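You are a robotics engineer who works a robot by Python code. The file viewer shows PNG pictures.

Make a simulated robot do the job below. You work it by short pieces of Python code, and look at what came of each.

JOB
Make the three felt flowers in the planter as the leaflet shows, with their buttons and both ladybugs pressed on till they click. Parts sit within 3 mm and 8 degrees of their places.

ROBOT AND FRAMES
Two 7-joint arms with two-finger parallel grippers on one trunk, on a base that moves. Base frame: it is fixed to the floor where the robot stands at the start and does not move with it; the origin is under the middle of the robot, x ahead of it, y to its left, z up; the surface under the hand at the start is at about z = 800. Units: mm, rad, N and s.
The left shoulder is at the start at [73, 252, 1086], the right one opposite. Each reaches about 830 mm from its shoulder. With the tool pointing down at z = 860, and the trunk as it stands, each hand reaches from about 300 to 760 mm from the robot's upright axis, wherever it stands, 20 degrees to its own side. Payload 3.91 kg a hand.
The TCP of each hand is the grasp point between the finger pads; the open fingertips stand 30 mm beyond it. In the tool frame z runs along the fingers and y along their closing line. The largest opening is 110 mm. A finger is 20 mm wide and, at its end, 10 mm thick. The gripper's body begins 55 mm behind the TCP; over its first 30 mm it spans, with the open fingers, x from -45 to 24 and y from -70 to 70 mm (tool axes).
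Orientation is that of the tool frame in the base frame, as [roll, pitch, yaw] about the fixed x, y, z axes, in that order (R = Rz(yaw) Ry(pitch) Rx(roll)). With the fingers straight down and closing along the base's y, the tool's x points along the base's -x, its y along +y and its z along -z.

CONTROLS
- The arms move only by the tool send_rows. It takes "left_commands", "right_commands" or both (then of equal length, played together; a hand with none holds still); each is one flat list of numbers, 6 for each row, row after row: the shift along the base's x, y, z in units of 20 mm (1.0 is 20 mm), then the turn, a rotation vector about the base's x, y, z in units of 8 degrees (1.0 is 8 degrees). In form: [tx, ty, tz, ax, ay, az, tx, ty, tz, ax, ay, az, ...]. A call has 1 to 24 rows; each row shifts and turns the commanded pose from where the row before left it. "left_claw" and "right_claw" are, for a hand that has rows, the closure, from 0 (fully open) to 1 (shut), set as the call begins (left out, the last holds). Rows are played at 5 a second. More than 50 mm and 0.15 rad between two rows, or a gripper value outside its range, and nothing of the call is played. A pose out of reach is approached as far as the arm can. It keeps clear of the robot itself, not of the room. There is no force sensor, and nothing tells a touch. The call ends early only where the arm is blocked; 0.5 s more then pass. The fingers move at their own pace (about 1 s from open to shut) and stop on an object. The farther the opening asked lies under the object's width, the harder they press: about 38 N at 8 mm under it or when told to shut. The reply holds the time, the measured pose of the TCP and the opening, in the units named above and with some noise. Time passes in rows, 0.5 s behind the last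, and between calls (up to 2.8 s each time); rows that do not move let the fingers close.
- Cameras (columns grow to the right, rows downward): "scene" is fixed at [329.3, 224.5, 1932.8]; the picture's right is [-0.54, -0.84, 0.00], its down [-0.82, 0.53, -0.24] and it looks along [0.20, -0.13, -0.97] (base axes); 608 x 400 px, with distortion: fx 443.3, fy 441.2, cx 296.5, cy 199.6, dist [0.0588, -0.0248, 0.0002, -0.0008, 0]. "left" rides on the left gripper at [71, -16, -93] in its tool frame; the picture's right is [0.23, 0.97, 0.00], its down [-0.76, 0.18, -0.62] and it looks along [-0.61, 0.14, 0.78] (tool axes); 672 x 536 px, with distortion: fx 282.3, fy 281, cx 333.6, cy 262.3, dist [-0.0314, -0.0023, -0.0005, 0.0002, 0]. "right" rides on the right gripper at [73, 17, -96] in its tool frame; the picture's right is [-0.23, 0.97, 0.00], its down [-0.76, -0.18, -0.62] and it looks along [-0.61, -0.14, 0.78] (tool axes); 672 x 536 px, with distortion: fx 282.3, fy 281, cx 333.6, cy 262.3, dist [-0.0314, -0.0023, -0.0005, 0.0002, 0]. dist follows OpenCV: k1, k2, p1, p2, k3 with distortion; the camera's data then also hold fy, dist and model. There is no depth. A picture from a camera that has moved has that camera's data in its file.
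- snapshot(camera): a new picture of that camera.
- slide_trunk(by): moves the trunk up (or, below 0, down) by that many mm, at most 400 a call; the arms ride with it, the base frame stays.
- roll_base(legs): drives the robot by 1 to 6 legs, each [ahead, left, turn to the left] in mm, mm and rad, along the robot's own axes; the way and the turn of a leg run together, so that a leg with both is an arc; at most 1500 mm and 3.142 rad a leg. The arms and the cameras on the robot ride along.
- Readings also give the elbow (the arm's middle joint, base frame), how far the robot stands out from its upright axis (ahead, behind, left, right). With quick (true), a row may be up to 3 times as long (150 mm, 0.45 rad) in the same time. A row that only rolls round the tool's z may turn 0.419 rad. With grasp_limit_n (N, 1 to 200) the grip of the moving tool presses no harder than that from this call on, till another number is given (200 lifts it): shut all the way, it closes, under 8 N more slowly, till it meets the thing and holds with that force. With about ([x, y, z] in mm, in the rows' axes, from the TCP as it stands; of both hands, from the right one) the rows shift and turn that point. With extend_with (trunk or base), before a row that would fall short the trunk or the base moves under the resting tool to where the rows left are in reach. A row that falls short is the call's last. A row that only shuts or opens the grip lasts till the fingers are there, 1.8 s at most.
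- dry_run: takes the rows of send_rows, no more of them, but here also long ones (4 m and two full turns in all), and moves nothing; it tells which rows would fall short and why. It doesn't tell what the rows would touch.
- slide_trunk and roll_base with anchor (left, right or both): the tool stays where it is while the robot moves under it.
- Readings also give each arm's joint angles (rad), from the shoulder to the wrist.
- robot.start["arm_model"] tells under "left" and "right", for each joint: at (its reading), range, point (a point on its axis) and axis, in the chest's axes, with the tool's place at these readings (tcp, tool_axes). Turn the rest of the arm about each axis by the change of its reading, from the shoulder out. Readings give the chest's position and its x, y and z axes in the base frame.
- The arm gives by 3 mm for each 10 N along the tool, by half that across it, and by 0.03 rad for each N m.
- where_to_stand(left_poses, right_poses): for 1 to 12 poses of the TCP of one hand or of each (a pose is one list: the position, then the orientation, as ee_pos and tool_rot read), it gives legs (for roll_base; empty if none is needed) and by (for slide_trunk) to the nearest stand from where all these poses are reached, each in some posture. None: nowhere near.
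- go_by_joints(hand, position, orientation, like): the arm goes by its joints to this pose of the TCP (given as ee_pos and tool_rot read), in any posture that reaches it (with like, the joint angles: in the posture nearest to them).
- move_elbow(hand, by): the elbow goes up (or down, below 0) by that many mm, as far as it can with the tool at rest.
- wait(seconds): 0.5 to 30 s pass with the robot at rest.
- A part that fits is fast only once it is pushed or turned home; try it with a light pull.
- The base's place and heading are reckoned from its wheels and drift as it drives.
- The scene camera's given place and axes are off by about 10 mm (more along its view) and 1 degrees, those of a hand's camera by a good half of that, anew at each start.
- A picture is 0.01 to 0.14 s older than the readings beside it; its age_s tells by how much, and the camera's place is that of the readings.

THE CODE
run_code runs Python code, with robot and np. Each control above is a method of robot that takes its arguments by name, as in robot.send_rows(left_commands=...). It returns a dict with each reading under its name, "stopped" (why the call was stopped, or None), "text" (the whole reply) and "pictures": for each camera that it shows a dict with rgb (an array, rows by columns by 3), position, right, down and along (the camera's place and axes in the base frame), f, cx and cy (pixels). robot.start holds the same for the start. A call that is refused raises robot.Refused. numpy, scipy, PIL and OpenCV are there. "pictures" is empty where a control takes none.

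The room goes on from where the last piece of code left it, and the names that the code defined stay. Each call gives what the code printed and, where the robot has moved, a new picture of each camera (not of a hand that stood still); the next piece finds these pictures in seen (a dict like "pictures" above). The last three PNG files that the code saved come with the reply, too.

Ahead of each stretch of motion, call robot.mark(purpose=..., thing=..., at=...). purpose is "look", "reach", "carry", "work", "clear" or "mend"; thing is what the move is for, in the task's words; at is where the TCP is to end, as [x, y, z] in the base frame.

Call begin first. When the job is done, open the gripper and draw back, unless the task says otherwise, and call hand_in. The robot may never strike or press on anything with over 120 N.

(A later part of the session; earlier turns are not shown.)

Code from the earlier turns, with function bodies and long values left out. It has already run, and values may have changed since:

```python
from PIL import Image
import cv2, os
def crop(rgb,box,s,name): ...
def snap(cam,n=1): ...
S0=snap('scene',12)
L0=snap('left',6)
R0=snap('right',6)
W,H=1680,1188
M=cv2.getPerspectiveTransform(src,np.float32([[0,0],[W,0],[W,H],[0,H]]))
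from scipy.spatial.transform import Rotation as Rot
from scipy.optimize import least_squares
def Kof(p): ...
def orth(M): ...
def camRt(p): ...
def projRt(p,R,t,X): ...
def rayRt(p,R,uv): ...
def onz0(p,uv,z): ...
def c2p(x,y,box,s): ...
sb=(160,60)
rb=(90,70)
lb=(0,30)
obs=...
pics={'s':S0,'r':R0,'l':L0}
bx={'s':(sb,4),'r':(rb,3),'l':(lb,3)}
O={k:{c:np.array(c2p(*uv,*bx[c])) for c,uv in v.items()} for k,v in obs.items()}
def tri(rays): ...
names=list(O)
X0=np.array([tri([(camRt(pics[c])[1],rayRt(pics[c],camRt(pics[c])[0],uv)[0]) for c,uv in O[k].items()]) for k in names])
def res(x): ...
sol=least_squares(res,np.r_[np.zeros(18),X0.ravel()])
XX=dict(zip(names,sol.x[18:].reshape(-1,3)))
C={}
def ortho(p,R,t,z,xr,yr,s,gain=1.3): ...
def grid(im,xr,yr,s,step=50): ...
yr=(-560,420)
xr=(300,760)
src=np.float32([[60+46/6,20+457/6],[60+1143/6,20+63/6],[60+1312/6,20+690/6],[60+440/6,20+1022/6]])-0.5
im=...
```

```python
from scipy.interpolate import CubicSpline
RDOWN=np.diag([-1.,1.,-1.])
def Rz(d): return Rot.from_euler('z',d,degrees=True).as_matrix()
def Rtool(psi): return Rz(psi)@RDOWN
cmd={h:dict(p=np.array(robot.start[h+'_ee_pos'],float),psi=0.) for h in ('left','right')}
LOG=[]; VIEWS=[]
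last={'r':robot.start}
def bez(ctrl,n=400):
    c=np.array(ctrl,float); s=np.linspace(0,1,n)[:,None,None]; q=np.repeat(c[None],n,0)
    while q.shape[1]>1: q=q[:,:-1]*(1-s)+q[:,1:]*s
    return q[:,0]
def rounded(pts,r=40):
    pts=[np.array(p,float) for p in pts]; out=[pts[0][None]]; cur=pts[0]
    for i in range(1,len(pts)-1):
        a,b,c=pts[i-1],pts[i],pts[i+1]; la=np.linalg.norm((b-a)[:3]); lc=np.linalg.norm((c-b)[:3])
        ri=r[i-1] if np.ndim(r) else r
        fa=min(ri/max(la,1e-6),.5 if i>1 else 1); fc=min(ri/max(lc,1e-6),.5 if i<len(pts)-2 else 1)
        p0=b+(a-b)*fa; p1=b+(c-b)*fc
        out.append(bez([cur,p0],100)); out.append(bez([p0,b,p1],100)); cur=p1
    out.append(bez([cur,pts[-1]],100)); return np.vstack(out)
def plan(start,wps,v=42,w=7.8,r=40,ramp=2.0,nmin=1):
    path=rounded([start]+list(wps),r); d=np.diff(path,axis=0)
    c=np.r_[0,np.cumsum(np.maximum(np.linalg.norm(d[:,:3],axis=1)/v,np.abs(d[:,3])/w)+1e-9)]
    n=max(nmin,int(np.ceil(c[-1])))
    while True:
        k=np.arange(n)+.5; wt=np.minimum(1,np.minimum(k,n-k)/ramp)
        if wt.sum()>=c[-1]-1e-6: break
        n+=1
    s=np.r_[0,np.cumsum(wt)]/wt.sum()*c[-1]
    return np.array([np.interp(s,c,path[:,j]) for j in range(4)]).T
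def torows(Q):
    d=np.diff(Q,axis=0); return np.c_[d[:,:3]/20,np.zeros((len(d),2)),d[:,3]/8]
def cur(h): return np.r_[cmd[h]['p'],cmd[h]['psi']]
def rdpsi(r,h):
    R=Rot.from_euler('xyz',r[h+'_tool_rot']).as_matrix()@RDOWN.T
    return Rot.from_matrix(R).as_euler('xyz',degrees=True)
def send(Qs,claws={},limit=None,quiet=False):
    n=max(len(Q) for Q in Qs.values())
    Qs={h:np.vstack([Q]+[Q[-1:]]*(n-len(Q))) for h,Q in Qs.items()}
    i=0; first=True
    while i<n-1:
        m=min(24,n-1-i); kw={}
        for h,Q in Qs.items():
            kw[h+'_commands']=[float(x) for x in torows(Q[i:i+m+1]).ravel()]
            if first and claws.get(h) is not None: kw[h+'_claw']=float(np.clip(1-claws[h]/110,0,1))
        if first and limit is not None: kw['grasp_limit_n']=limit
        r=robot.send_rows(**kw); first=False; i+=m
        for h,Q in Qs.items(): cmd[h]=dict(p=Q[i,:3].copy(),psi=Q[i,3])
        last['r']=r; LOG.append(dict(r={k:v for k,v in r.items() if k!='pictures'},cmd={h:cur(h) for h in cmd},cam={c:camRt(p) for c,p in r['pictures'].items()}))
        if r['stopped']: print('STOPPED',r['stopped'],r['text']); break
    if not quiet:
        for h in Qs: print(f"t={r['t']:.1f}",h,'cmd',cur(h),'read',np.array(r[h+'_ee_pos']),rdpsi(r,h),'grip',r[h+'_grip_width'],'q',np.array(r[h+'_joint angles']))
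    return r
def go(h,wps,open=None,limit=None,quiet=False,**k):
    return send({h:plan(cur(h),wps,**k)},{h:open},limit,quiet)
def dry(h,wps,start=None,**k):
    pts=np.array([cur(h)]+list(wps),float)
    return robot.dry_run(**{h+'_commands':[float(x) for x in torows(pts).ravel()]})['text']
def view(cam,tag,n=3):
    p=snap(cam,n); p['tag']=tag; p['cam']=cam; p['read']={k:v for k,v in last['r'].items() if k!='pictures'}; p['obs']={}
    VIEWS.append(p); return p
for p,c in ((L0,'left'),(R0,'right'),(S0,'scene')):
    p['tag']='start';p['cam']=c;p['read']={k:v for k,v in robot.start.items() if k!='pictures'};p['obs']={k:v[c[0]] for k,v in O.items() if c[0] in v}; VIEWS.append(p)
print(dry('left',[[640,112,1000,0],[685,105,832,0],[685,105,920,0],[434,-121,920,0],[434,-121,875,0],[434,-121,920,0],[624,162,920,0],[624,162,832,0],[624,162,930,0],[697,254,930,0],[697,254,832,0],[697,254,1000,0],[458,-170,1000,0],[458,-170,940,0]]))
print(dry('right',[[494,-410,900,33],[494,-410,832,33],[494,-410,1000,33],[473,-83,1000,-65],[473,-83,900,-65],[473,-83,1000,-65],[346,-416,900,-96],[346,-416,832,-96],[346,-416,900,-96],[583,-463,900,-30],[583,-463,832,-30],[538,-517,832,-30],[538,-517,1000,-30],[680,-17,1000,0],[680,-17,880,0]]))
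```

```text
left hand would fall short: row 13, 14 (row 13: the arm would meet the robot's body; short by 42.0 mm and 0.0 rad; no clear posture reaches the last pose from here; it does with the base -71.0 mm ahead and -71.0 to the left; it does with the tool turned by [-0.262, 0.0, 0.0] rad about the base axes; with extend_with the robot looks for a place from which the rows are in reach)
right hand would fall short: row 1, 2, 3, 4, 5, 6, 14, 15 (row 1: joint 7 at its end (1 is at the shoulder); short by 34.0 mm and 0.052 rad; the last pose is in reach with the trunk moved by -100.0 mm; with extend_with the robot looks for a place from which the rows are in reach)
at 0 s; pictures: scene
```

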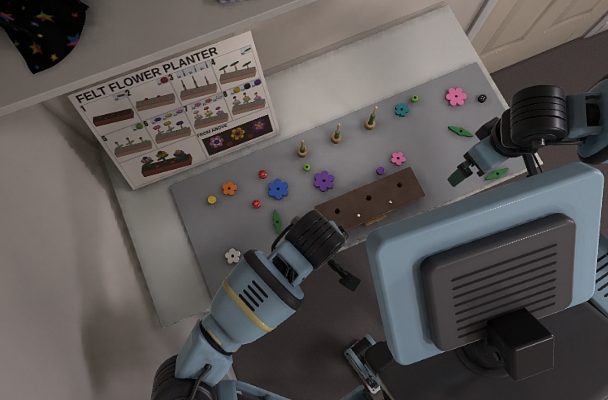

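```python
def dry2(L=None,R=None):
    kw={}; n=max(len(L or []),len(R or []))
    for h,W in (('left',L),('right',R)):
        if W:
            W=list(W)+[W[-1]]*(n-len(W)); kw[h+'_commands']=[float(x) for x in torows(np.array([cur(h)]+W,float)).ravel()]
    return robot.dry_run(**kw)['text']
park=[[400,-420,1050,-30]]
for ps in (0,-30,-60,-90,30):
    print(ps,dry2([[450,143,1000,0],[458,-170,1000,ps],[458,-170,930,ps],[458,-170,880,ps]],park))
for name,W in dict(leafR1=[[494,-410,900,-147],[494,-410,832,-147],[494,-410,1000,-147],[473,-83,1000,-65],[473,-83,900,-65]],
  leafR1b=[[494,-410,900,20],[494,-410,832,20]],
  leafR2=[[346,-416,900,-96],[346,-416,832,-96],[346,-416,1000,-96],[458,-170,1000,-65],[458,-170,880,-65]],
  pink=[[583,-463,900,-30],[583,-463,832,-30],[538,-517,832,-30],[538,-517,1000,-30],[488,4,1000,-10],[488,4,920,-10],[488,4,920,-40],[488,4,920,-70]],
  stems=[[646,-214,980,-10],[646,-214,880,-10],[646,-214,980,-10],[662,-116,980,-10],[662,-116,870,-10],[662,-116,960,-10],[680,-17,960,-10],[680,-17,860,-10]],
  purple=[[580,-21,980,-10],[580,-21,832,-10]],
  bead=[[640,-362,900,-30],[640,-362,832,-30]]).items():
    print(name,dry2([[450,300,1050,0]],[[400,-250,1100,0]]+W))
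```

```text
0 left hand would fall short: row 2, 3, 4 (row 2: the arm would meet the robot's body; short by 33.0 mm and 0.0 rad; the last pose is in reach with the trunk moved by 50.0 mm; with extend_with the robot looks for a place from which the rows are in reach)
-30 left hand would fall short: row 2, 3 (row 2: the arm would meet the robot's body; short by 30.0 mm and 0.052 rad; another posture of the arm reaches the last pose; with extend_with the robot looks for a place from which the rows are in reach)
-60 left hand would fall short: row 2, 3, 4 (row 2: the arm would meet the robot's body; short by 29.0 mm and 0.105 rad; the last pose is in reach with the trunk moved by 50.0 mm; with extend_with the robot looks for a place from which the rows are in reach)
-90 left hand would fall short: row 2, 3, 4 (row 2: the arm would meet the robot's body; short by 26.0 mm and 0.14 rad; another posture of the arm reaches the last pose; with extend_with the robot looks for a place from which the rows are in reach)
30 left hand would fall short: row 2, 3 (row 2: the arm would meet the robot's body; short by 33.0 mm and 0.052 rad; the last pose is in reach with the trunk moved by 50.0 mm; with extend_with the robot looks for a place from which the rows are in reach)
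leafR1 right hand would fall short: row 5, 6 (row 5: joint 2 at its end (1 is at the shoulder); short by 41.0 mm and 0.175 rad; another posture of the arm reaches the last pose; with extend_with the robot looks for a place from which the rows are in reach)
leafR1b every row is in reach
leafR2 every row is in reach
pink right hand would fall short: row 6, 7, 8, 9 (row 6: joint 2 at its end (1 is at the shoulder); short by 141.0 mm and 0.105 rad; another posture of the arm reaches the last pose; with extend_with the robot looks for a place from which the rows are in reach)
stems right hand would fall short: row 2, 3, 4, 5, 6, 7, 8, 9 (row 2: joint 2 at its end (1 is at the shoulder); short by 51.0 mm and 0.035 rad; the last pose is in reach with the trunk moved by -100.0 mm; with extend_with the robot looks for a place from which the rows are in reach)
purple right hand would fall short: row 2, 3 (row 2: joint 2 at its end (1 is at the shoulder); short by 159.0 mm and 0.07 rad; another posture of the arm reaches the last pose; with extend_with the robot looks for a place from which the rows are in reach)
bead every row is in reach
at 0 s; pictures: scene
```

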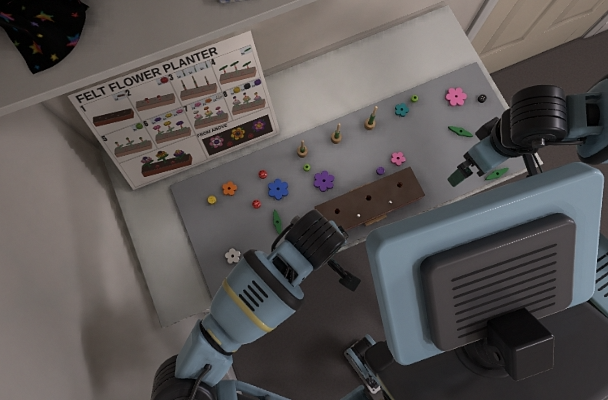

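```python
AM=robot.start['arm_model']
def chest(r=None):
    r=r or last['r']; return orth(np.array(r['chest axes']).T), np.array(r['chest position'],float)
def fk(h,q,ch=None,full=False):
    m=AM[h]; R=np.eye(3); t=np.zeros(3); pts=[]; axs=[]
    for i in range(7):
        a=np.array(m['axis'][i]); a=a/np.linalg.norm(a); p=np.array(m['point'][i])
        pts.append(R@p+t); axs.append(R@a)
        Ri=Rot.from_rotvec(a*(q[i]-m['at'][i])).as_matrix()
        t=R@(p-Ri@p)+t; R=R@Ri
    Rc,tc=ch or chest()
    P=Rc@(R@np.array(m['tcp'])+t)+tc; Rt=Rc@R@orth(np.array(m['tool_axes']).T)
    if full: return P,Rt,np.array(pts)@Rc.T+tc,np.array(axs)@Rc.T
    return P,Rt
for h in ('left','right'):
    P,Rt,pts,axs=fk(h,AM[h]['at'],full=True); print(P,Rt.round(3),pts)
def ik(h,P,psi,q0,ch=None,it=60):
    q=np.array(q0,float); rg=np.array(AM[h]['range']); Rd=Rtool(psi)
    for k in range(it):
        p,R,pts,axs=fk(h,q,ch,True)
        e=np.r_[(P-p)/300,Rot.from_matrix(Rd@R.T).as_rotvec()]
        J=np.vstack([np.cross(axs,p-pts).T/300,axs.T])
        if np.linalg.norm(e)<1e-5: break
        dq=J.T@np.linalg.solve(J@J.T+1e-4*np.eye(6),e); dq*=min(1,.4/np.abs(dq).max()); q=q+dq
    return q,np.linalg.norm(e)
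def manifold(h,P,psi,q0,ch=None,n=50):
    q,e=ik(h,np.array(P,float),psi,q0,ch); out=[]
    if e>1e-3: return []
    for sgn in (-1,1):
        qq=q.copy(); prev=None; seq=[]
        for k in range(n):
            p,R,pts,axs=fk(h,qq,ch,True); J=np.vstack([np.cross(axs,p-pts).T/300,axs.T]); nv=np.linalg.svd(J)[2][-1]
            if prev is None: nv=nv*sgn*np.sign(nv[2])
            elif nv@prev<0: nv=-nv
            prev=nv; seq.append((qq.copy(),pts[3])); qq,_=ik(h,np.array(P,float),psi,qq+.06*nv,ch,5)
        out=seq[::-1]+out if sgn<0 else out+seq
    return out
def margin(h,q):
    rg=np.array(AM[h]['range']); return np.minimum(q-rg[:,0],rg[:,1]-q)
qR=np.array(AM['right']['at']); qL=np.array(AM['left']['at'])
qRm=qL*[1,1,-1,1,-1,1,-1]
print(fk('right',qRm))
for P in ([488,4,930],[473,-83,930],[458,-170,900],[646,-214,900],[662,-116,900],[580,-21,832],[583,-463,832],[346,-416,832]):
    for nm,q0 in (('cur',qR),('mir',qRm)):
        mf=manifold('right',P,-30,q0)
        b=max(mf,key=lambda a:margin('right',a[0])[:6].min()) if mf else None
        print(P,nm,None if b is None else (b[0],b[1].round(),round(margin('right',b[0])[:6].min(),2)))
```

```text
[ 406.6   144.3  1081.49] [[-1.  0. -0.]
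 [ 0.  1.  0.]
 [-0.  0. -1.]] [[  72.49  182.   1085.68]
 [  72.49  252.   1085.68]
 [ 142.72  314.   1120.23]
 [ 322.52  435.   1210.86]
 [ 366.98  346.9  1239.45]
 [ 406.63  144.3  1271.48]
 [ 406.65  144.3  1216.55]]
[ 374.41 -214.3  1153.35] [[-1. -0.  0.]
 [-0.  1.  0.]
 [-0.  0. -1.]] [[  72.49 -182.   1085.68]
 [  72.49 -252.   1085.68]
 [  94.21 -314.8  1160.14]
 [ 168.23 -444.1  1341.72]
 [ 244.72 -377.5  1358.24]
 [ 374.3  -214.4  1343.3 ]
 [ 374.4  -214.4  1288.32]]
(array([ 107.  , -566.61,  933.85]), array([[-0.38,  0.87,  0.31],
       [ 0.87,  0.23,  0.43],
       [ 0.31,  0.43, -0.85]]))
[488, 4, 930] cur (array([-0.96,  2.93,  1.58,  1.6 , -1.5 ,  1.59, -1.23]), array([ 403., -293., 1110.]), np.float64(-0.36))
[488, 4, 930] mir (array([ 1.25, -0.76, -0.05,  1.6 , -0.74, -2.34,  0.55]), array([252., -22., 923.]), np.float64(-0.36))
[473, -83, 930] cur (array([-0.96,  2.67,  1.59,  1.84, -1.5 ,  1.6 , -1.25]), array([ 381., -378., 1108.]), np.float64(-0.1))
[473, -83, 930] mir (array([ 1.22, -0.74,  0.08,  1.84, -0.97, -2.37,  0.18]), array([251., -29., 912.]), np.float64(-0.36))
[458, -170, 900] cur (array([-0.98,  2.4 ,  1.52,  2.01, -1.54,  1.54, -1.35]), array([ 338., -454., 1098.]), np.float64(0.16))
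[458, -170, 900] mir (array([ 1.19, -0.7 ,  0.27,  2.01, -1.07, -2.3 , -0.14]), array([253., -43., 897.]), np.float64(-0.3))
[646, -214, 900] cur (array([-1.03,  2.67,  1.58,  1.12, -1.57,  1.58, -1.97]), array([ 383., -375., 1087.]), np.float64(-0.11))
[646, -214, 900] mir (array([ 2.56, -0.39,  2.56,  1.12, -2.37, -1.14,  0.2 ]), array([ 367., -142., 1199.]), np.float64(0.01))
[662, -116, 900] cur (array([-1.02,  2.95,  1.57,  0.88, -1.56,  1.57, -1.93]), array([ 405., -287., 1089.]), np.float64(-0.38))
[662, -116, 900] mir (array([ 1.71, -0.39,  0.32,  0.88, -0.49, -1.99,  0.54]), array([ 371., -136.,  990.]), np.float64(0.02))
[580, -21, 832] cur (array([-1.16,  2.99,  1.58,  1.21, -1.69,  1.51, -1.56]), array([ 403., -273., 1043.]), np.float64(-0.42))
[580, -21, 832] mir (array([ 1.34, -0.58,  0.1 ,  1.21, -0.52, -2.01,  0.65]), array([296., -73., 914.]), np.float64(-0.18))
[583, -463, 832] cur (array([-0.79,  2.23,  0.94,  1.24, -1.27,  1.21, -2.39]), array([ 293., -500., 1122.]), np.float64(0.34))
[583, -463, 832] mir (array([ 2.36, -0.08,  2.22,  1.24, -2.06, -1.09, -0.43]), array([ 400., -251., 1151.]), np.float64(0.33))
[346, -416, 832] cur (array([ 0.36,  1.77, -0.17,  2.27, -1.64,  1.18, -1.9 ]), array([ 112., -579., 1140.]), np.float64(0.24))
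[346, -416, 832] mir (array([ 2.67, -0.21,  2.35,  2.27, -1.67, -0.75, -1.26]), array([ 362., -203., 1245.]), np.float64(0.19))
at 0 s; pictures: none, as the robot has not moved
```

```python
def pose(x,y,z,psi): return [float(x),float(y),float(z)]+[float(a) for a in Rot.from_matrix(Rtool(psi)).as_euler('xyz')]
LP=[pose(697,254,832,0),pose(458,-170,930,-10),pose(458,-170,990,-10),pose(458,-170,880,-10),pose(434,-121,875,0),pose(680,-17,950,0),pose(662,-116,950,0),pose(580,-21,832,0),pose(473,-83,1000,-10),pose(488,4,900,-65)]
RP=[pose(583,-463,832,-30),pose(538,-517,832,-30),pose(346,-416,832,-96),pose(494,-410,832,33),pose(488,4,930,-10),pose(488,4,1000,-10),pose(473,-83,900,-65),pose(646,-214,960,-10),pose(640,-362,832,-10)]
print(robot.where_to_stand(left_poses=LP)['text'])
print(robot.where_to_stand(right_poses=RP)['text'])
print(robot.where_to_stand(left_poses=LP,right_poses=RP)['text'])
for nm,q0 in (('A',[2.5,.7,-1.5,2,-.66,1.5,-2.2]),):
    pass
qA,e=ik('right',np.array([450,-300,1000.]),0,[2.6,.7,-1.6,2,-1,1.5,-2]); print(qA,e)
for P,ps in (([488,4,930],-10),([473,-83,900],-65),([458,-170,900],-65),([646,-214,900],-10),([662,-116,900],-10),([580,-21,832],-10),([583,-463,832],-30),([346,-416,832],-96),([494,-410,832],33)):
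    mf=manifold('right',P,ps,qA,n=25)
    b=max(mf,key=lambda a:margin('right',a[0])[:6].min()) if mf else None
    print(P,None if b is None else (b[0],b[1].round(),round(margin('right',b[0])[:6].min(),2)))
for P,ps in (([458,-170,930],-10),([473,-83,930],-10),([697,254,832],0),([662,-116,900],0)):
    mf=manifold('left',P,ps,qL,n=25)
    b=max(mf,key=lambda a:margin('left',a[0])[:6].min()) if mf else None
    print(P,None if b is None else (b[0],b[1].round(),round(margin('left',b[0])[:6].min(),2)))
```

```text
legs: [[150.0, -150.0, 0.0]]
by: 0.0
legs: [[75.0, 0.0, 0.0]]
by: 0.0
legs: [[225.0, 0.0, 0.0], [0.0, 0.0, -0.262]]
by: 100.0
[ 2.55  1.06 -1.78  2.01 -1.3   1.64 -2.21] 5.141555813530654e-09
[488, 4, 930] (array([ 2.37,  0.19, -1.79,  1.6 , -1.32,  1.4 , -1.61]), array([ 395., -287., 1165.]), np.float64(0.59))
[473, -83, 900] (array([ 2.32,  0.45, -1.81,  1.85, -1.42,  1.38, -0.65]), array([ 379., -372., 1144.]), np.float64(0.63))
[458, -170, 900] (array([ 2.46,  0.69, -1.99,  2.01, -1.4 ,  1.29, -0.76]), array([ 335., -442., 1169.]), np.float64(0.5))
[646, -214, 900] (array([ 2.31,  0.43, -1.96,  1.12, -1.27,  1.38, -2.35]), array([ 382., -367., 1138.]), np.float64(0.6))
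[662, -116, 900] (array([ 2.25,  0.17, -1.9 ,  0.88, -1.26,  1.43, -2.31]), array([ 403., -281., 1124.]), np.float64(0.57))
[580, -21, 832] (array([ 2.05,  0.15, -1.68,  1.21, -1.58,  1.44, -1.91]), array([ 405., -272., 1063.]), np.float64(0.55))
[583, -463, 832] (array([ 2.17,  0.97, -1.88,  1.24, -1.45,  1.34, -2.36]), array([ 285., -509., 1090.]), np.float64(0.67))
[346, -416, 832] (array([ 2.62,  1.6 , -2.3 ,  2.27, -1.72,  1.41, -0.78]), array([  93., -585., 1074.]), np.float64(0.24))
[494, -410, 832] (array([ 2.2 ,  1.18, -1.88,  1.76, -1.58,  1.34, -3.14]), array([ 227., -548., 1091.]), np.float64(0.66))
[458, -170, 930] (array([ 2.19, -0.29, -1.56,  1.13,  1.65, -1.59,  1.24]), array([ 382.,  129., 1112.]), np.float64(0.11))
[473, -83, 930] (array([ 2.18, -0.01, -1.56,  1.43,  1.64, -1.59,  1.27]), array([ 404.,  218., 1111.]), np.float64(0.39))
[697, 254, 832] (array([ 2.11,  0.28, -1.94,  0.62,  1.88, -1.36,  0.31]), array([ 400.,  318., 1076.]), np.float64(0.59))
[662, -116, 900] None
at 0 s; pictures: scene
```

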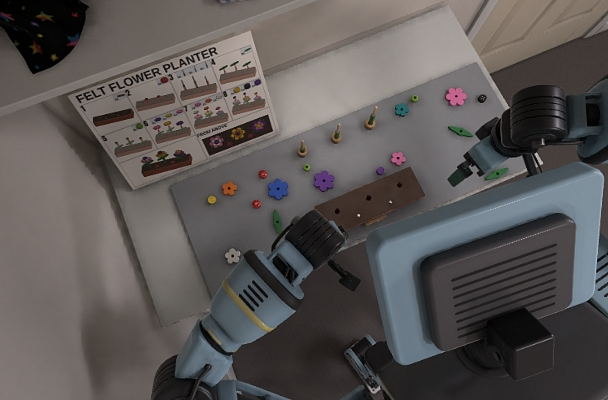

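```python
xr=(-500,800);yr=(-900,900)
ims=[grid(ortho(p,*C[c],z,xr,yr,.45,2.2),xr,yr,.45,200) for p,c,z in ((S0,'s',150),(R0,'r',0),(L0,'l',0),(S0,'s',800))]
Image.fromarray(np.vstack([np.hstack(ims[:2]),np.hstack(ims[2:])])).save('a.png')
crop(np.clip(S0['f32']*2,0,255).astype(np.uint8),(150,230,608,400),3,'b.png')
def rf(P,th,a,l):
    v=np.array(P[:2],float)-[a,l]; c,s=np.cos(np.radians(th)),np.sin(np.radians(th)); return np.array([c*v[0]+s*v[1],-s*v[0]+c*v[1]])
for th,a in ((-10,0),(-10,40),(-10,50)):
    print(th,a)
    for nm,P,h in (('short',(680,-17),1),('med',(662,-116),1),('tall',(646,-214),-1),('yelB',(697,254),1),('holeR',(458,-170),1),('leafR2',(346,-416),-1),('black',(538,-517),-1)):
        q=rf(P,th,a*np.cos(np.radians(th)),a*np.sin(np.radians(th))); print('  ',nm,q,np.linalg.norm(q-[72.5,252*h]).round())
for x in (690,700,710,715,720): print(x,ik('left',np.array([x,252,900.]),0,[2.1,.3,-1.9,.6,1.9,-1.4,.3]))
for x in (480,460,440,420): print(x,dry2([[450,143,1000,0],[x,-90,1020,0],[x,-90,930,0],[x,-90,880,0]],park))
```

```text
-10 0
   short [672.62 101.34] 619.0
   med [672.09   0.72] 650.0
   tall [673.35 -98.57] 620.0
   yelB [642.3  371.17] 582.0
   holeR [480.56 -87.89] 531.0
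   leafR2 [ 412.98 -349.6 ] 354.0
   black [ 619.6  -415.72] 571.0
-10 40
   short [632.62 101.34] 580.0
   med [632.09   0.72] 613.0
   tall [633.35 -98.57] 581.0
   yelB [602.3  371.17] 543.0
   holeR [440.56 -87.89] 501.0
   leafR2 [ 372.98 -349.6 ] 316.0
   black [ 579.6  -415.72] 533.0
-10 50
   short [622.62 101.34] 570.0
   med [622.09   0.72] 604.0
   tall [623.35 -98.57] 572.0
   yelB [592.3  371.17] 533.0
   holeR [430.56 -87.89] 494.0
   leafR2 [ 362.98 -349.6 ] 306.0
   black [ 569.6  -415.72] 523.0
690 (array([ 2.23,  0.34, -1.92,  0.75,  1.87, -1.46,  0.37]), np.float64(9.951493654097702e-06))
700 (array([ 2.21,  0.28, -1.91,  0.62,  1.88, -1.48,  0.31]), np.float64(5.288632783400695e-06))
710 (array([ 2.18,  0.2 , -1.9 ,  0.44,  1.89, -1.5 ,  0.22]), np.float64(4.797397413207683e-07))
715 (array([ 2.15,  0.11, -1.9 ,  0.24,  1.89, -1.54,  0.12]), np.float64(6.756797784439809e-06))
720 (array([ 2.13,  0.04, -1.9 ,  0.09,  1.91, -1.56,  0.05]), np.float64(0.05074311622494321))
480 every row is in reach
460 every row is in reach
440 every row is in reach
420 every row is in reach
at 0 s; pictures: scene, a.png, b.png
```

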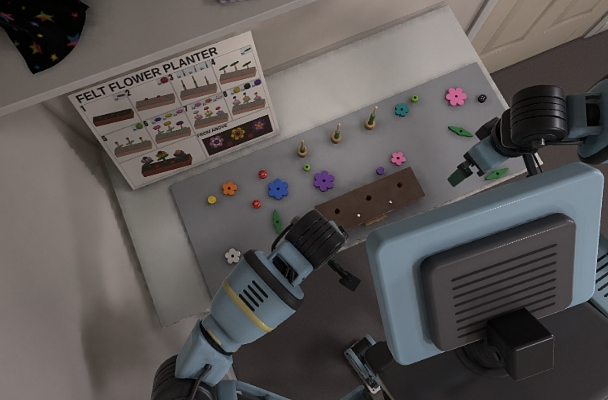

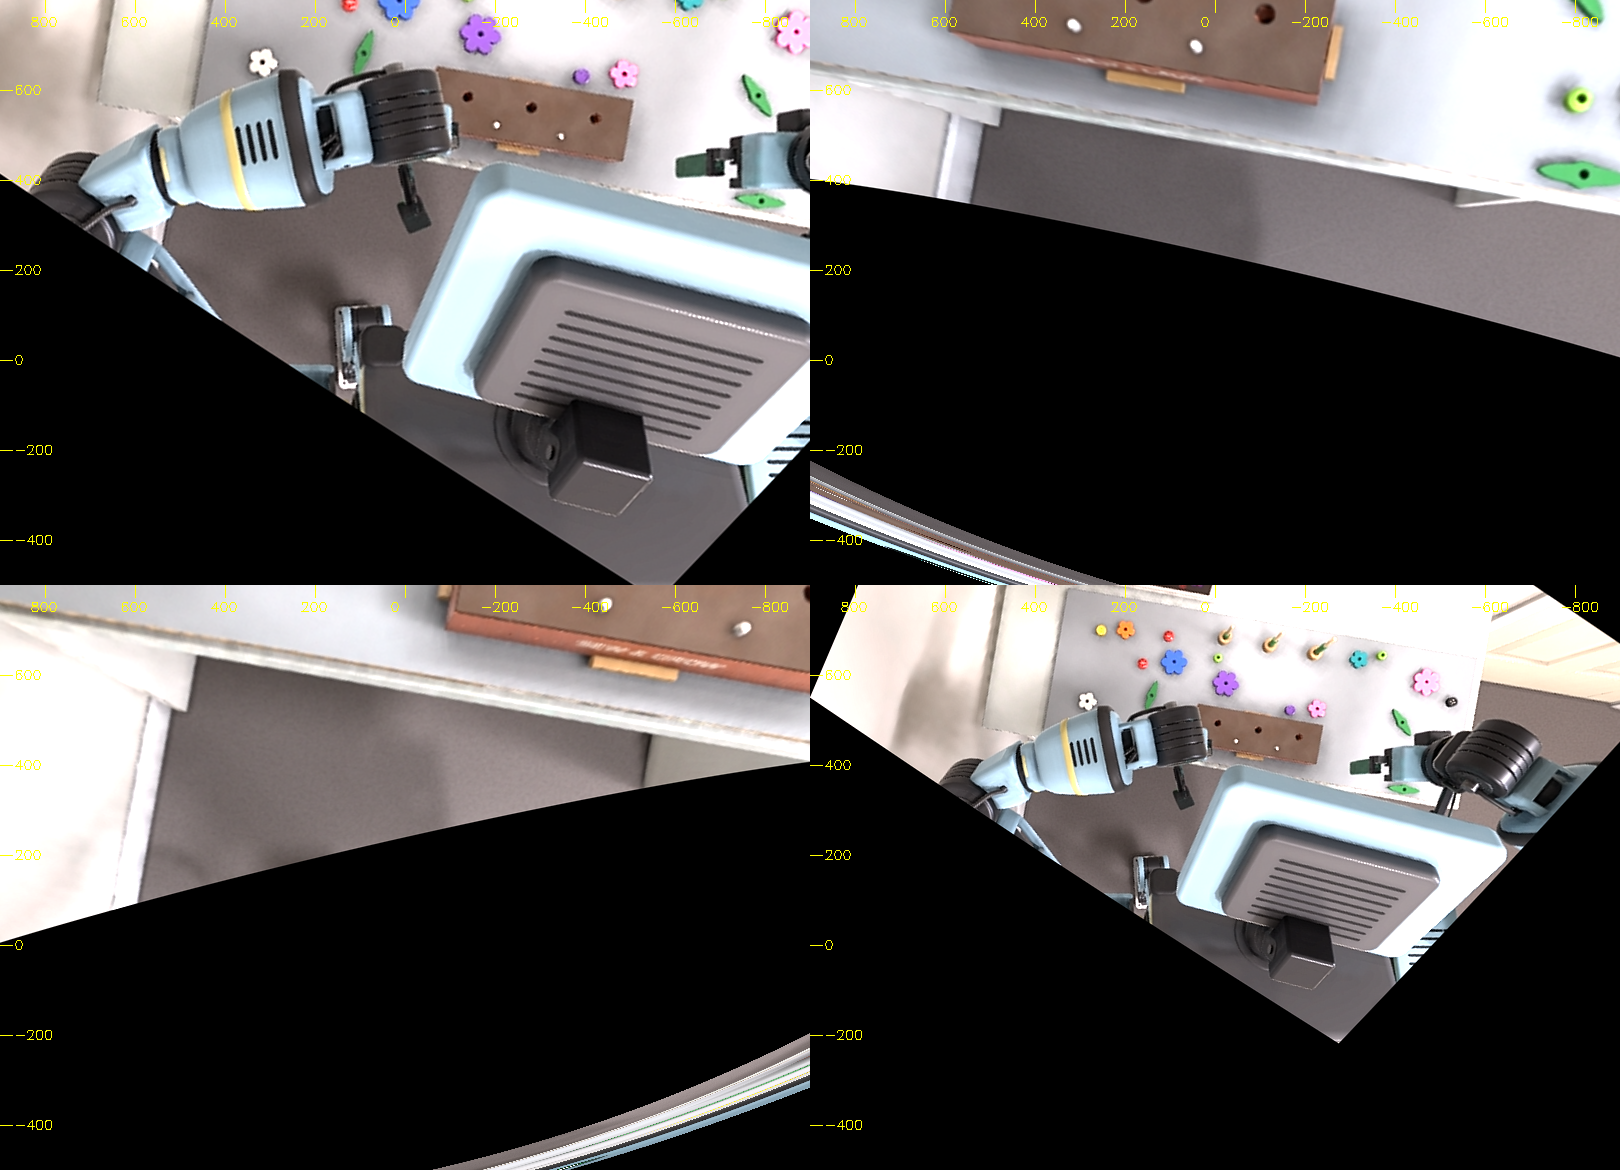

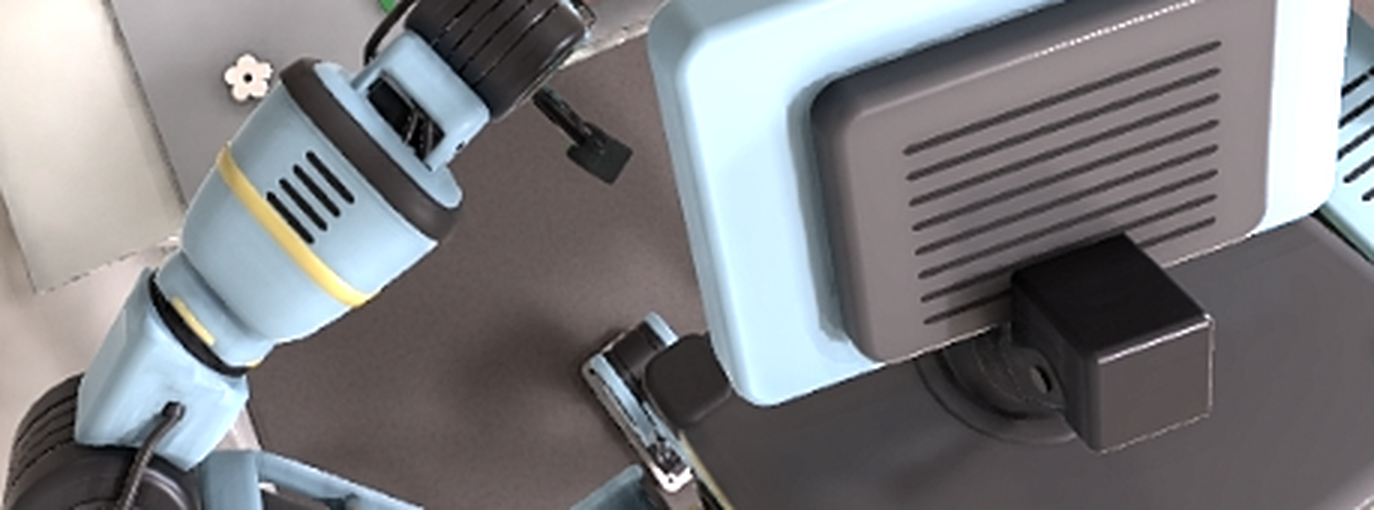

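```python
def onz(p,R,t,uv,z):
    d=rayRt(p,R,uv); return t+d*((z-t[2])/d[:,2])[:,None]
n=np.array([np.sin(np.radians(9.8)),np.cos(np.radians(9.8)),0])
a=onz(L0,*C['l'],[(496,0),(458,68),(420,132)],0); print(a,a@n)
a=onz(L0,*C['l'],[(514,0),(470,75),(430,141)],100); print(a,a@n)
a=onz(L0,*C['l'],[(545,233),(480,200)],800); print(a,a@n)
a=onz(S0,*C['s'],[(161,327),(113,190)],800); print(a,a@n)
a=onz(R0,*C['r'],[(553,0),(538,60)],0); print(a,a@n)
crop(np.clip(L0['f32']*1.5,0,255).astype(np.uint8),(372,0,672,300),4,'b.png')
# left elbow for the white flower / yellow button, in the squared-up stand
for P in ([444,375,832],[444,375,960],[602,371,832],[480,236,832]):
    mf=manifold('left',P,0,qL,n=25)
    print(P); 
    for q,e in mf[::5]: print('   ',q,e.round(),margin('left',q).min().round(2))
```

```text
[[ 95.4  594.59   0.  ]
 [294.37 563.16   0.  ]
 [525.11 518.91   0.  ]] [602.16 605.05 600.72]
[[101.14 606.01 100.  ]
 [305.22 573.43 100.  ]
 [528.86 534.12 100.  ]] [614.38 617.01 616.35]
[[485.61 513.85 800.  ]
 [458.49 378.37 800.  ]] [589.   450.89]
[[488.07 518.9  800.  ]
 [862.86 456.12 800.  ]] [594.4  596.33]
[[349.29 545.68   0.  ]
 [520.94 522.59   0.  ]] [597.16 603.64]
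[444, 375, 832]
    [ 2.87  0.94 -2.8   2.    1.78 -0.91  0.72] [ 240.  515. 1206.] -0.23
    [ 2.77  1.06 -2.61  2.    1.68 -1.05  0.75] [ 227.  535. 1172.] -0.05
    [ 2.62  1.15 -2.4   2.    1.61 -1.16  0.76] [ 218.  547. 1142.] 0.16
    [ 2.45  1.21 -2.19  2.    1.56 -1.26  0.76] [ 212.  554. 1117.] 0.38
    [ 2.27  1.24 -1.97  2.    1.52 -1.33  0.76] [ 207.  558. 1096.] 0.51
    [ 2.12  1.26 -1.79  2.    1.49 -1.38  0.75] [ 204.  559. 1081.] 0.51
    [ 1.94  1.26 -1.57  2.    1.46 -1.45  0.75] [ 200.  560. 1063.] 0.51
    [ 1.75  1.26 -1.35  2.    1.42 -1.51  0.74] [ 198.  559. 1046.] 0.5
    [ 1.56  1.23 -1.12  2.    1.38 -1.58  0.73] [ 195.  557. 1026.] 0.43
    [ 1.38  1.2  -0.9   2.    1.34 -1.65  0.71] [ 193.  553. 1004.] 0.36
[444, 375, 960]
    [ 3.14  1.03 -2.67  2.    1.95 -1.27  0.64] [ 189.  530. 1230.] -0.18
    [ 3.01  1.12 -2.47  2.    1.87 -1.39  0.68] [ 190.  544. 1197.] -0.05
    [ 2.85  1.19 -2.26  2.    1.81 -1.48  0.71] [ 192.  552. 1170.] 0.12
    [ 2.67  1.23 -2.04  2.    1.76 -1.56  0.73] [ 195.  557. 1147.] 0.29
    [ 2.49  1.25 -1.82  2.    1.73 -1.63  0.74] [ 197.  559. 1128.] 0.38
    [ 2.34  1.26 -1.64  2.    1.7  -1.68  0.74] [ 200.  560. 1113.] 0.33
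    [ 2.15  1.26 -1.42  2.    1.66 -1.74  0.75] [ 203.  560. 1096.] 0.27
    [ 1.96  1.24 -1.2   2.    1.63 -1.81  0.76] [ 206.  558. 1077.] 0.2
    [ 1.78  1.21 -0.98  2.    1.59 -1.88  0.76] [ 211.  555. 1056.] 0.13
    [ 1.61  1.16 -0.76  2.    1.53 -1.97  0.76] [ 218.  548. 1032.] 0.04
[602, 371, 832]
    [ 2.56  0.56 -2.7   1.3   2.31 -0.94  0.26] [ 345.  417. 1186.] -0.13
    [ 2.49  0.65 -2.52  1.3   2.13 -1.03  0.34] [ 338.  438. 1167.] 0.05
    [ 2.41  0.72 -2.32  1.3   1.97 -1.12  0.4 ] [ 331.  455. 1144.] 0.24
    [ 2.3   0.78 -2.11  1.3   1.83 -1.22  0.44] [ 326.  468. 1119.] 0.45
    [ 2.18  0.82 -1.9   1.3   1.7  -1.32  0.46] [ 321.  476. 1094.] 0.67
    [ 2.08  0.84 -1.72  1.3   1.6  -1.4   0.46] [ 318.  479. 1074.] 0.61
    [ 1.95  0.84 -1.5   1.3   1.48 -1.49  0.46] [ 314.  480. 1048.] 0.51
    [ 1.82  0.82 -1.28  1.3   1.36 -1.59  0.44] [ 312.  476. 1023.] 0.42
    [ 1.69  0.79 -1.06  1.3   1.23 -1.69  0.42] [310. 469. 997.] 0.32
    [ 1.58  0.73 -0.85  1.3   1.1  -1.78  0.37] [310. 457. 971.] 0.23
[480, 236, 832]
    [ 2.74  0.48 -2.67  1.94  1.99 -0.74  0.94] [ 332.  394. 1241.] -0.1
    [ 2.65  0.6  -2.52  1.94  1.85 -0.88  1.02] [ 328.  426. 1212.] 0.05
    [ 2.54  0.71 -2.34  1.94  1.74 -1.02  1.06] [ 324.  452. 1178.] 0.22
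    [ 2.4   0.79 -2.15  1.94  1.64 -1.16  1.07] [ 319.  470. 1143.] 0.42
    [ 2.25  0.84 -1.95  1.94  1.56 -1.28  1.08] [ 314.  481. 1109.] 0.58
    [ 2.12  0.87 -1.78  1.94  1.51 -1.38  1.07] [ 310.  487. 1082.] 0.58
    [ 1.95  0.88 -1.57  1.94  1.44 -1.49  1.06] [ 305.  489. 1049.] 0.51
    [ 1.79  0.87 -1.36  1.94  1.37 -1.61  1.04] [ 300.  487. 1017.] 0.4
    [ 1.63  0.83 -1.15  1.94  1.29 -1.72  1.01] [295. 480. 983.] 0.28
    [ 1.48  0.77 -0.96  1.94  1.2  -1.85  0.97] [289. 467. 949.] 0.16
at 0 s; pictures: b.png
```

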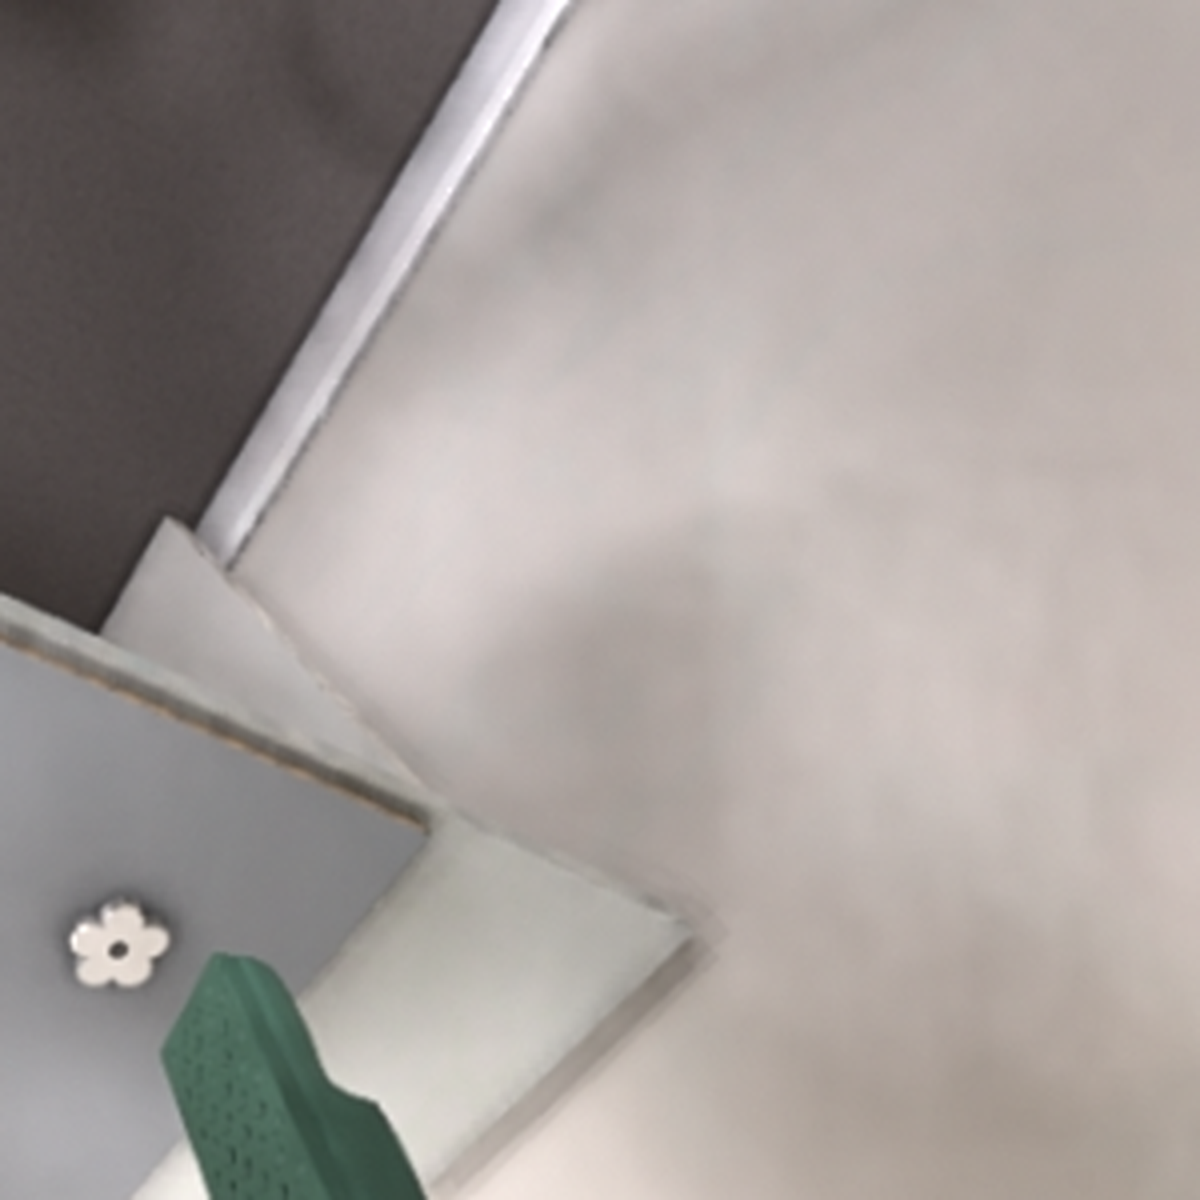

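```python
robot.mark(purpose='reach',thing='ladybug',at=[685,105,832])
r=robot.roll_base(legs=[[22,-80,0]]); last['r']=r
print(r['text'])
for c,p in r['pictures'].items(): print(c,p['position'],p['along']*100,p['right']*100)
for h in ('left','right'): print(fk(h,r[h+'_joint angles']))
```

```text
t: 1.7
left_ee_pos: [428.3, 64.1, 1081.5]
left_tool_rot: [-3.141, 0.001, 3.139]
left_grip_width: 109.9
left_joint angles: [2.566, 0.67, -1.511, 1.998, 2.046, -1.724, 1.377]
left_elbow: [344.6, 353.1, 1213.8]
right_ee_pos: [396.2, -294.3, 1153.6]
right_tool_rot: [3.141, 0.0, 3.141]
right_grip_width: 110.0
right_joint angles: [0.253, 2.461, 0.831, 1.993, -0.663, 1.499, -2.243]
right_elbow: [188.4, -524.8, 1344.2]
trunk travel left (down, up): [-350.0, 164.0]
robot x, y, heading: [24.8, -80.0, -0.0]
stands out: [452.0, 306.0, 498.0, 522.0]
chest position: [76.7, -80.3, 1096.4]
chest axes: [[0.8594, -0.0008, -0.5113], [0.0013, 1.0, 0.0005], [0.5113, -0.0011, 0.8594]]
(array([ 428.14,   63.42, 1082.54]), array([[-1.,  0., -0.],
       [ 0.,  1., -0.],
       [ 0., -0., -1.]]))
(array([ 395.34, -294.82, 1153.95]), array([[-1., -0.,  0.],
       [-0.,  1.,  0.],
       [-0.,  0., -1.]]))
at 2 s; pictures: scene, right, left
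```

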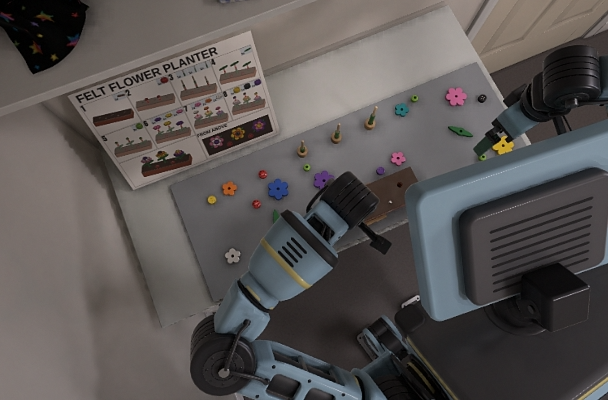

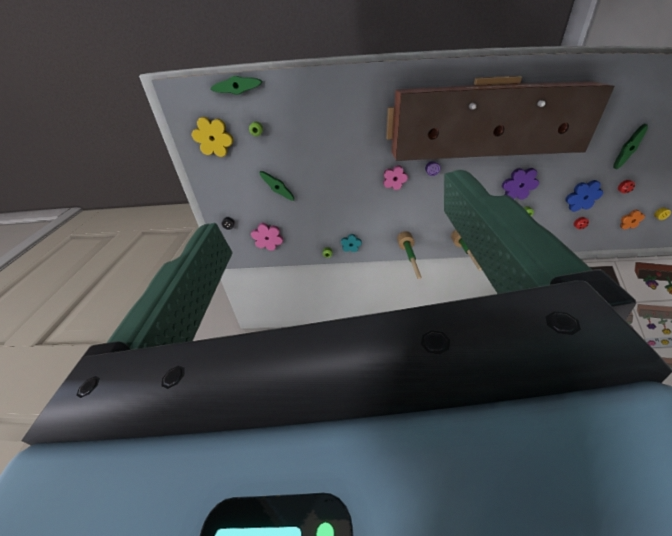

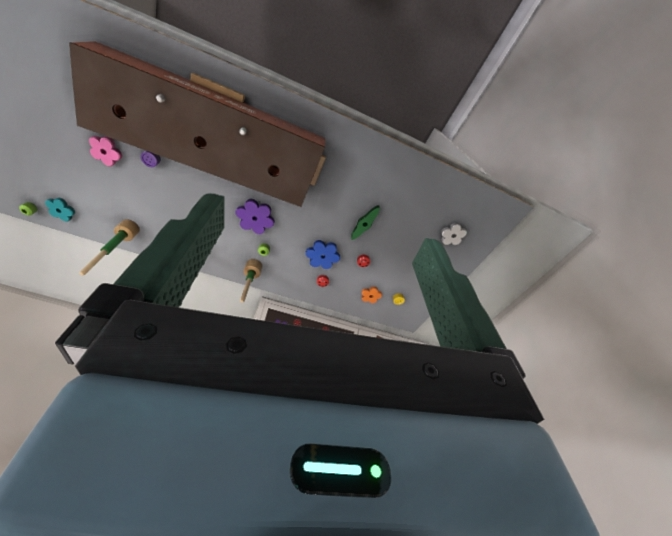

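```python
L1=view('left','base',4);R1=view('right','base',4);S1=view('scene','base',8)
for p in (L1,R1): print(p['position'],p['along']*100,p['right']*100)
cmd['left']=dict(p=np.array([428.3,63.9,1081.6]),psi=0.); cmd['right']=dict(p=np.array([395.8,-294.4,1153.6]),psi=0.)
robot.mark(purpose='reach',thing='ladybug',at=[685,105,832])
r=go('left',[[640,100,1015,0]])
L2=view('left','a1',6); print(L2['position'],L2['along']*100,L2['right']*100, r['left_elbow'], r['chest position'])
Image.fromarray(L2['rgb']).rotate(180).resize((1344,1072),Image.LANCZOS).save('a.png')
```

```text
[ 359.3   47.  1173.8] [ 60.73  14.13 -78.18] [-22.61  97.41   0.04]
[ 324.7 -278.3 1250.8] [ 60.57 -14.48 -78.25] [23.04 97.31 -0.18]
t=3.8 left cmd [ 640.  100. 1015.    0.] read [ 640.7  101.6 1017. ] [-0.03  0.06 -0.15] grip 109.9 q [ 2.35  0.44 -1.62  1.19  1.76 -1.7   0.75]
[ 570.3   85.1 1107.7] [ 60.63  14.12 -78.26] [-22.61  97.42   0.07] [402.0, 286.8, 1159.2] [77.9, -79.5, 1095.9]
at 4 s; pictures: scene, left, a.png
```

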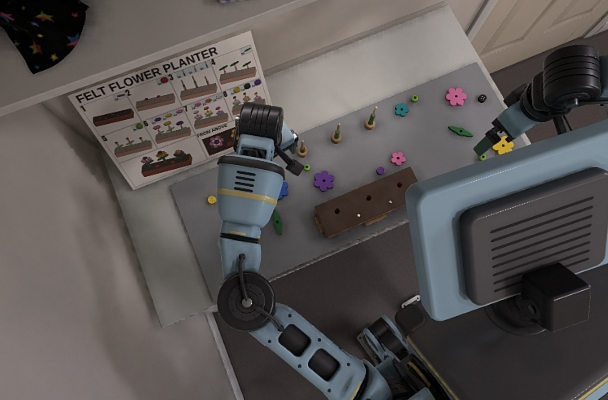

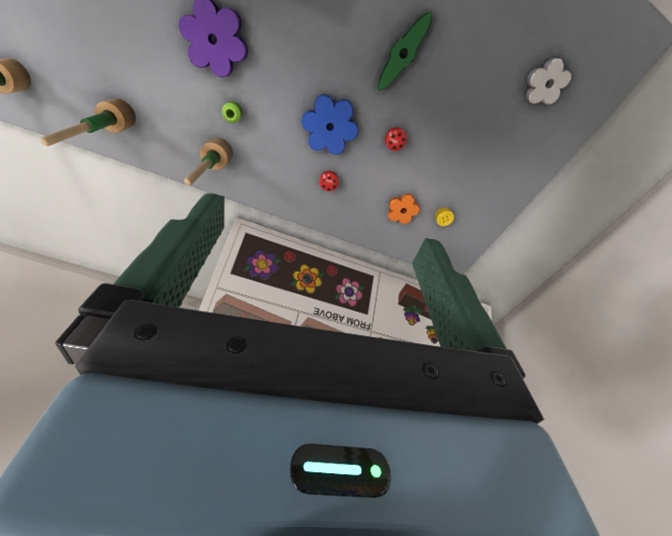

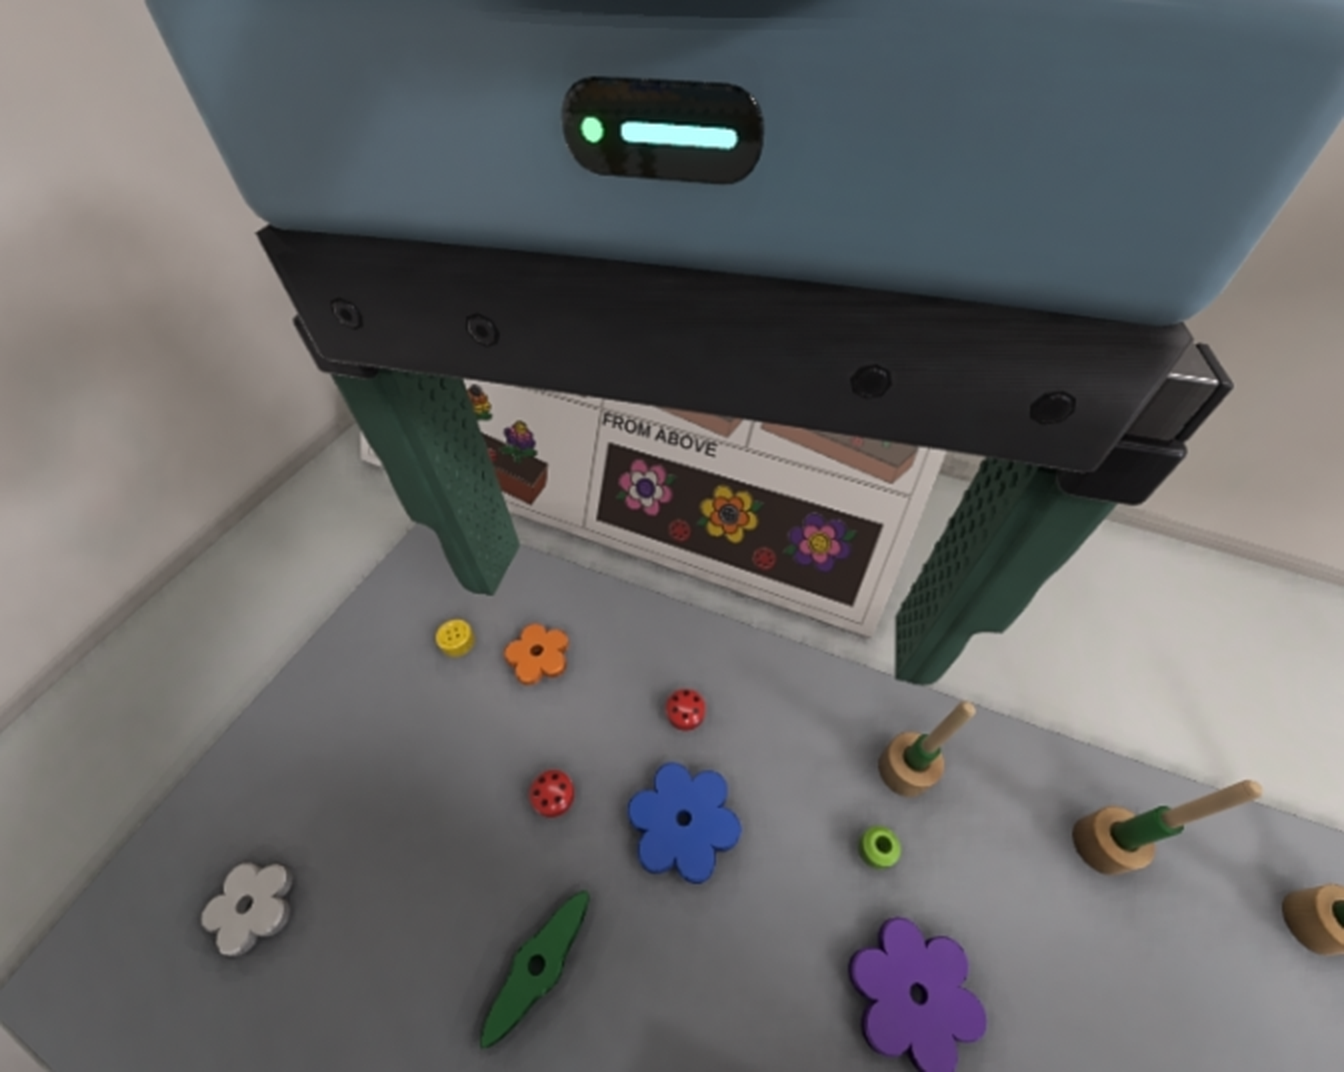

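```python
def undist_px(p,uv):
    uv=np.atleast_2d(np.array(uv,float)); return cv2.undistortPointsIter(uv.reshape(-1,1,2),Kof(p),np.array(p['dist']),None,None,(3,50,1e-9)).reshape(-1,2)
def rot2p(x,y): return (672-(x+.5)/2-.5,536-(y+.5)/2-.5)
cs=[rot2p(610,442),rot2p(883.5,524),rot2p(853,606),rot2p(596.5,519)]
W,H=1560,480
Hm=cv2.getPerspectiveTransform(np.float32([[0,0],[W,0],[W,H],[0,H]]),undist_px(L2,cs).astype(np.float32))
U,V=np.meshgrid(np.arange(-60,W+60),np.arange(-60,H+60)); q=np.c_[U.ravel(),V.ravel(),np.ones(U.size)]@Hm.T
uv=projRt(L2,np.eye(3),np.zeros(3),q/q[:,2:]).astype(np.float32)
im=cv2.remap(L2['f32'].astype(np.float32),uv[:,0].reshape(U.shape),uv[:,1].reshape(U.shape),cv2.INTER_CUBIC)
Image.fromarray(np.clip(np.clip(im/255*1.6,0,2)**.8*255,0,255).astype(np.uint8)).save('a.png')
crop(L2['rgb'],(290,90,470,240),8,'b.png')
```

```text
at 4 s; pictures: a.png, b.png
```

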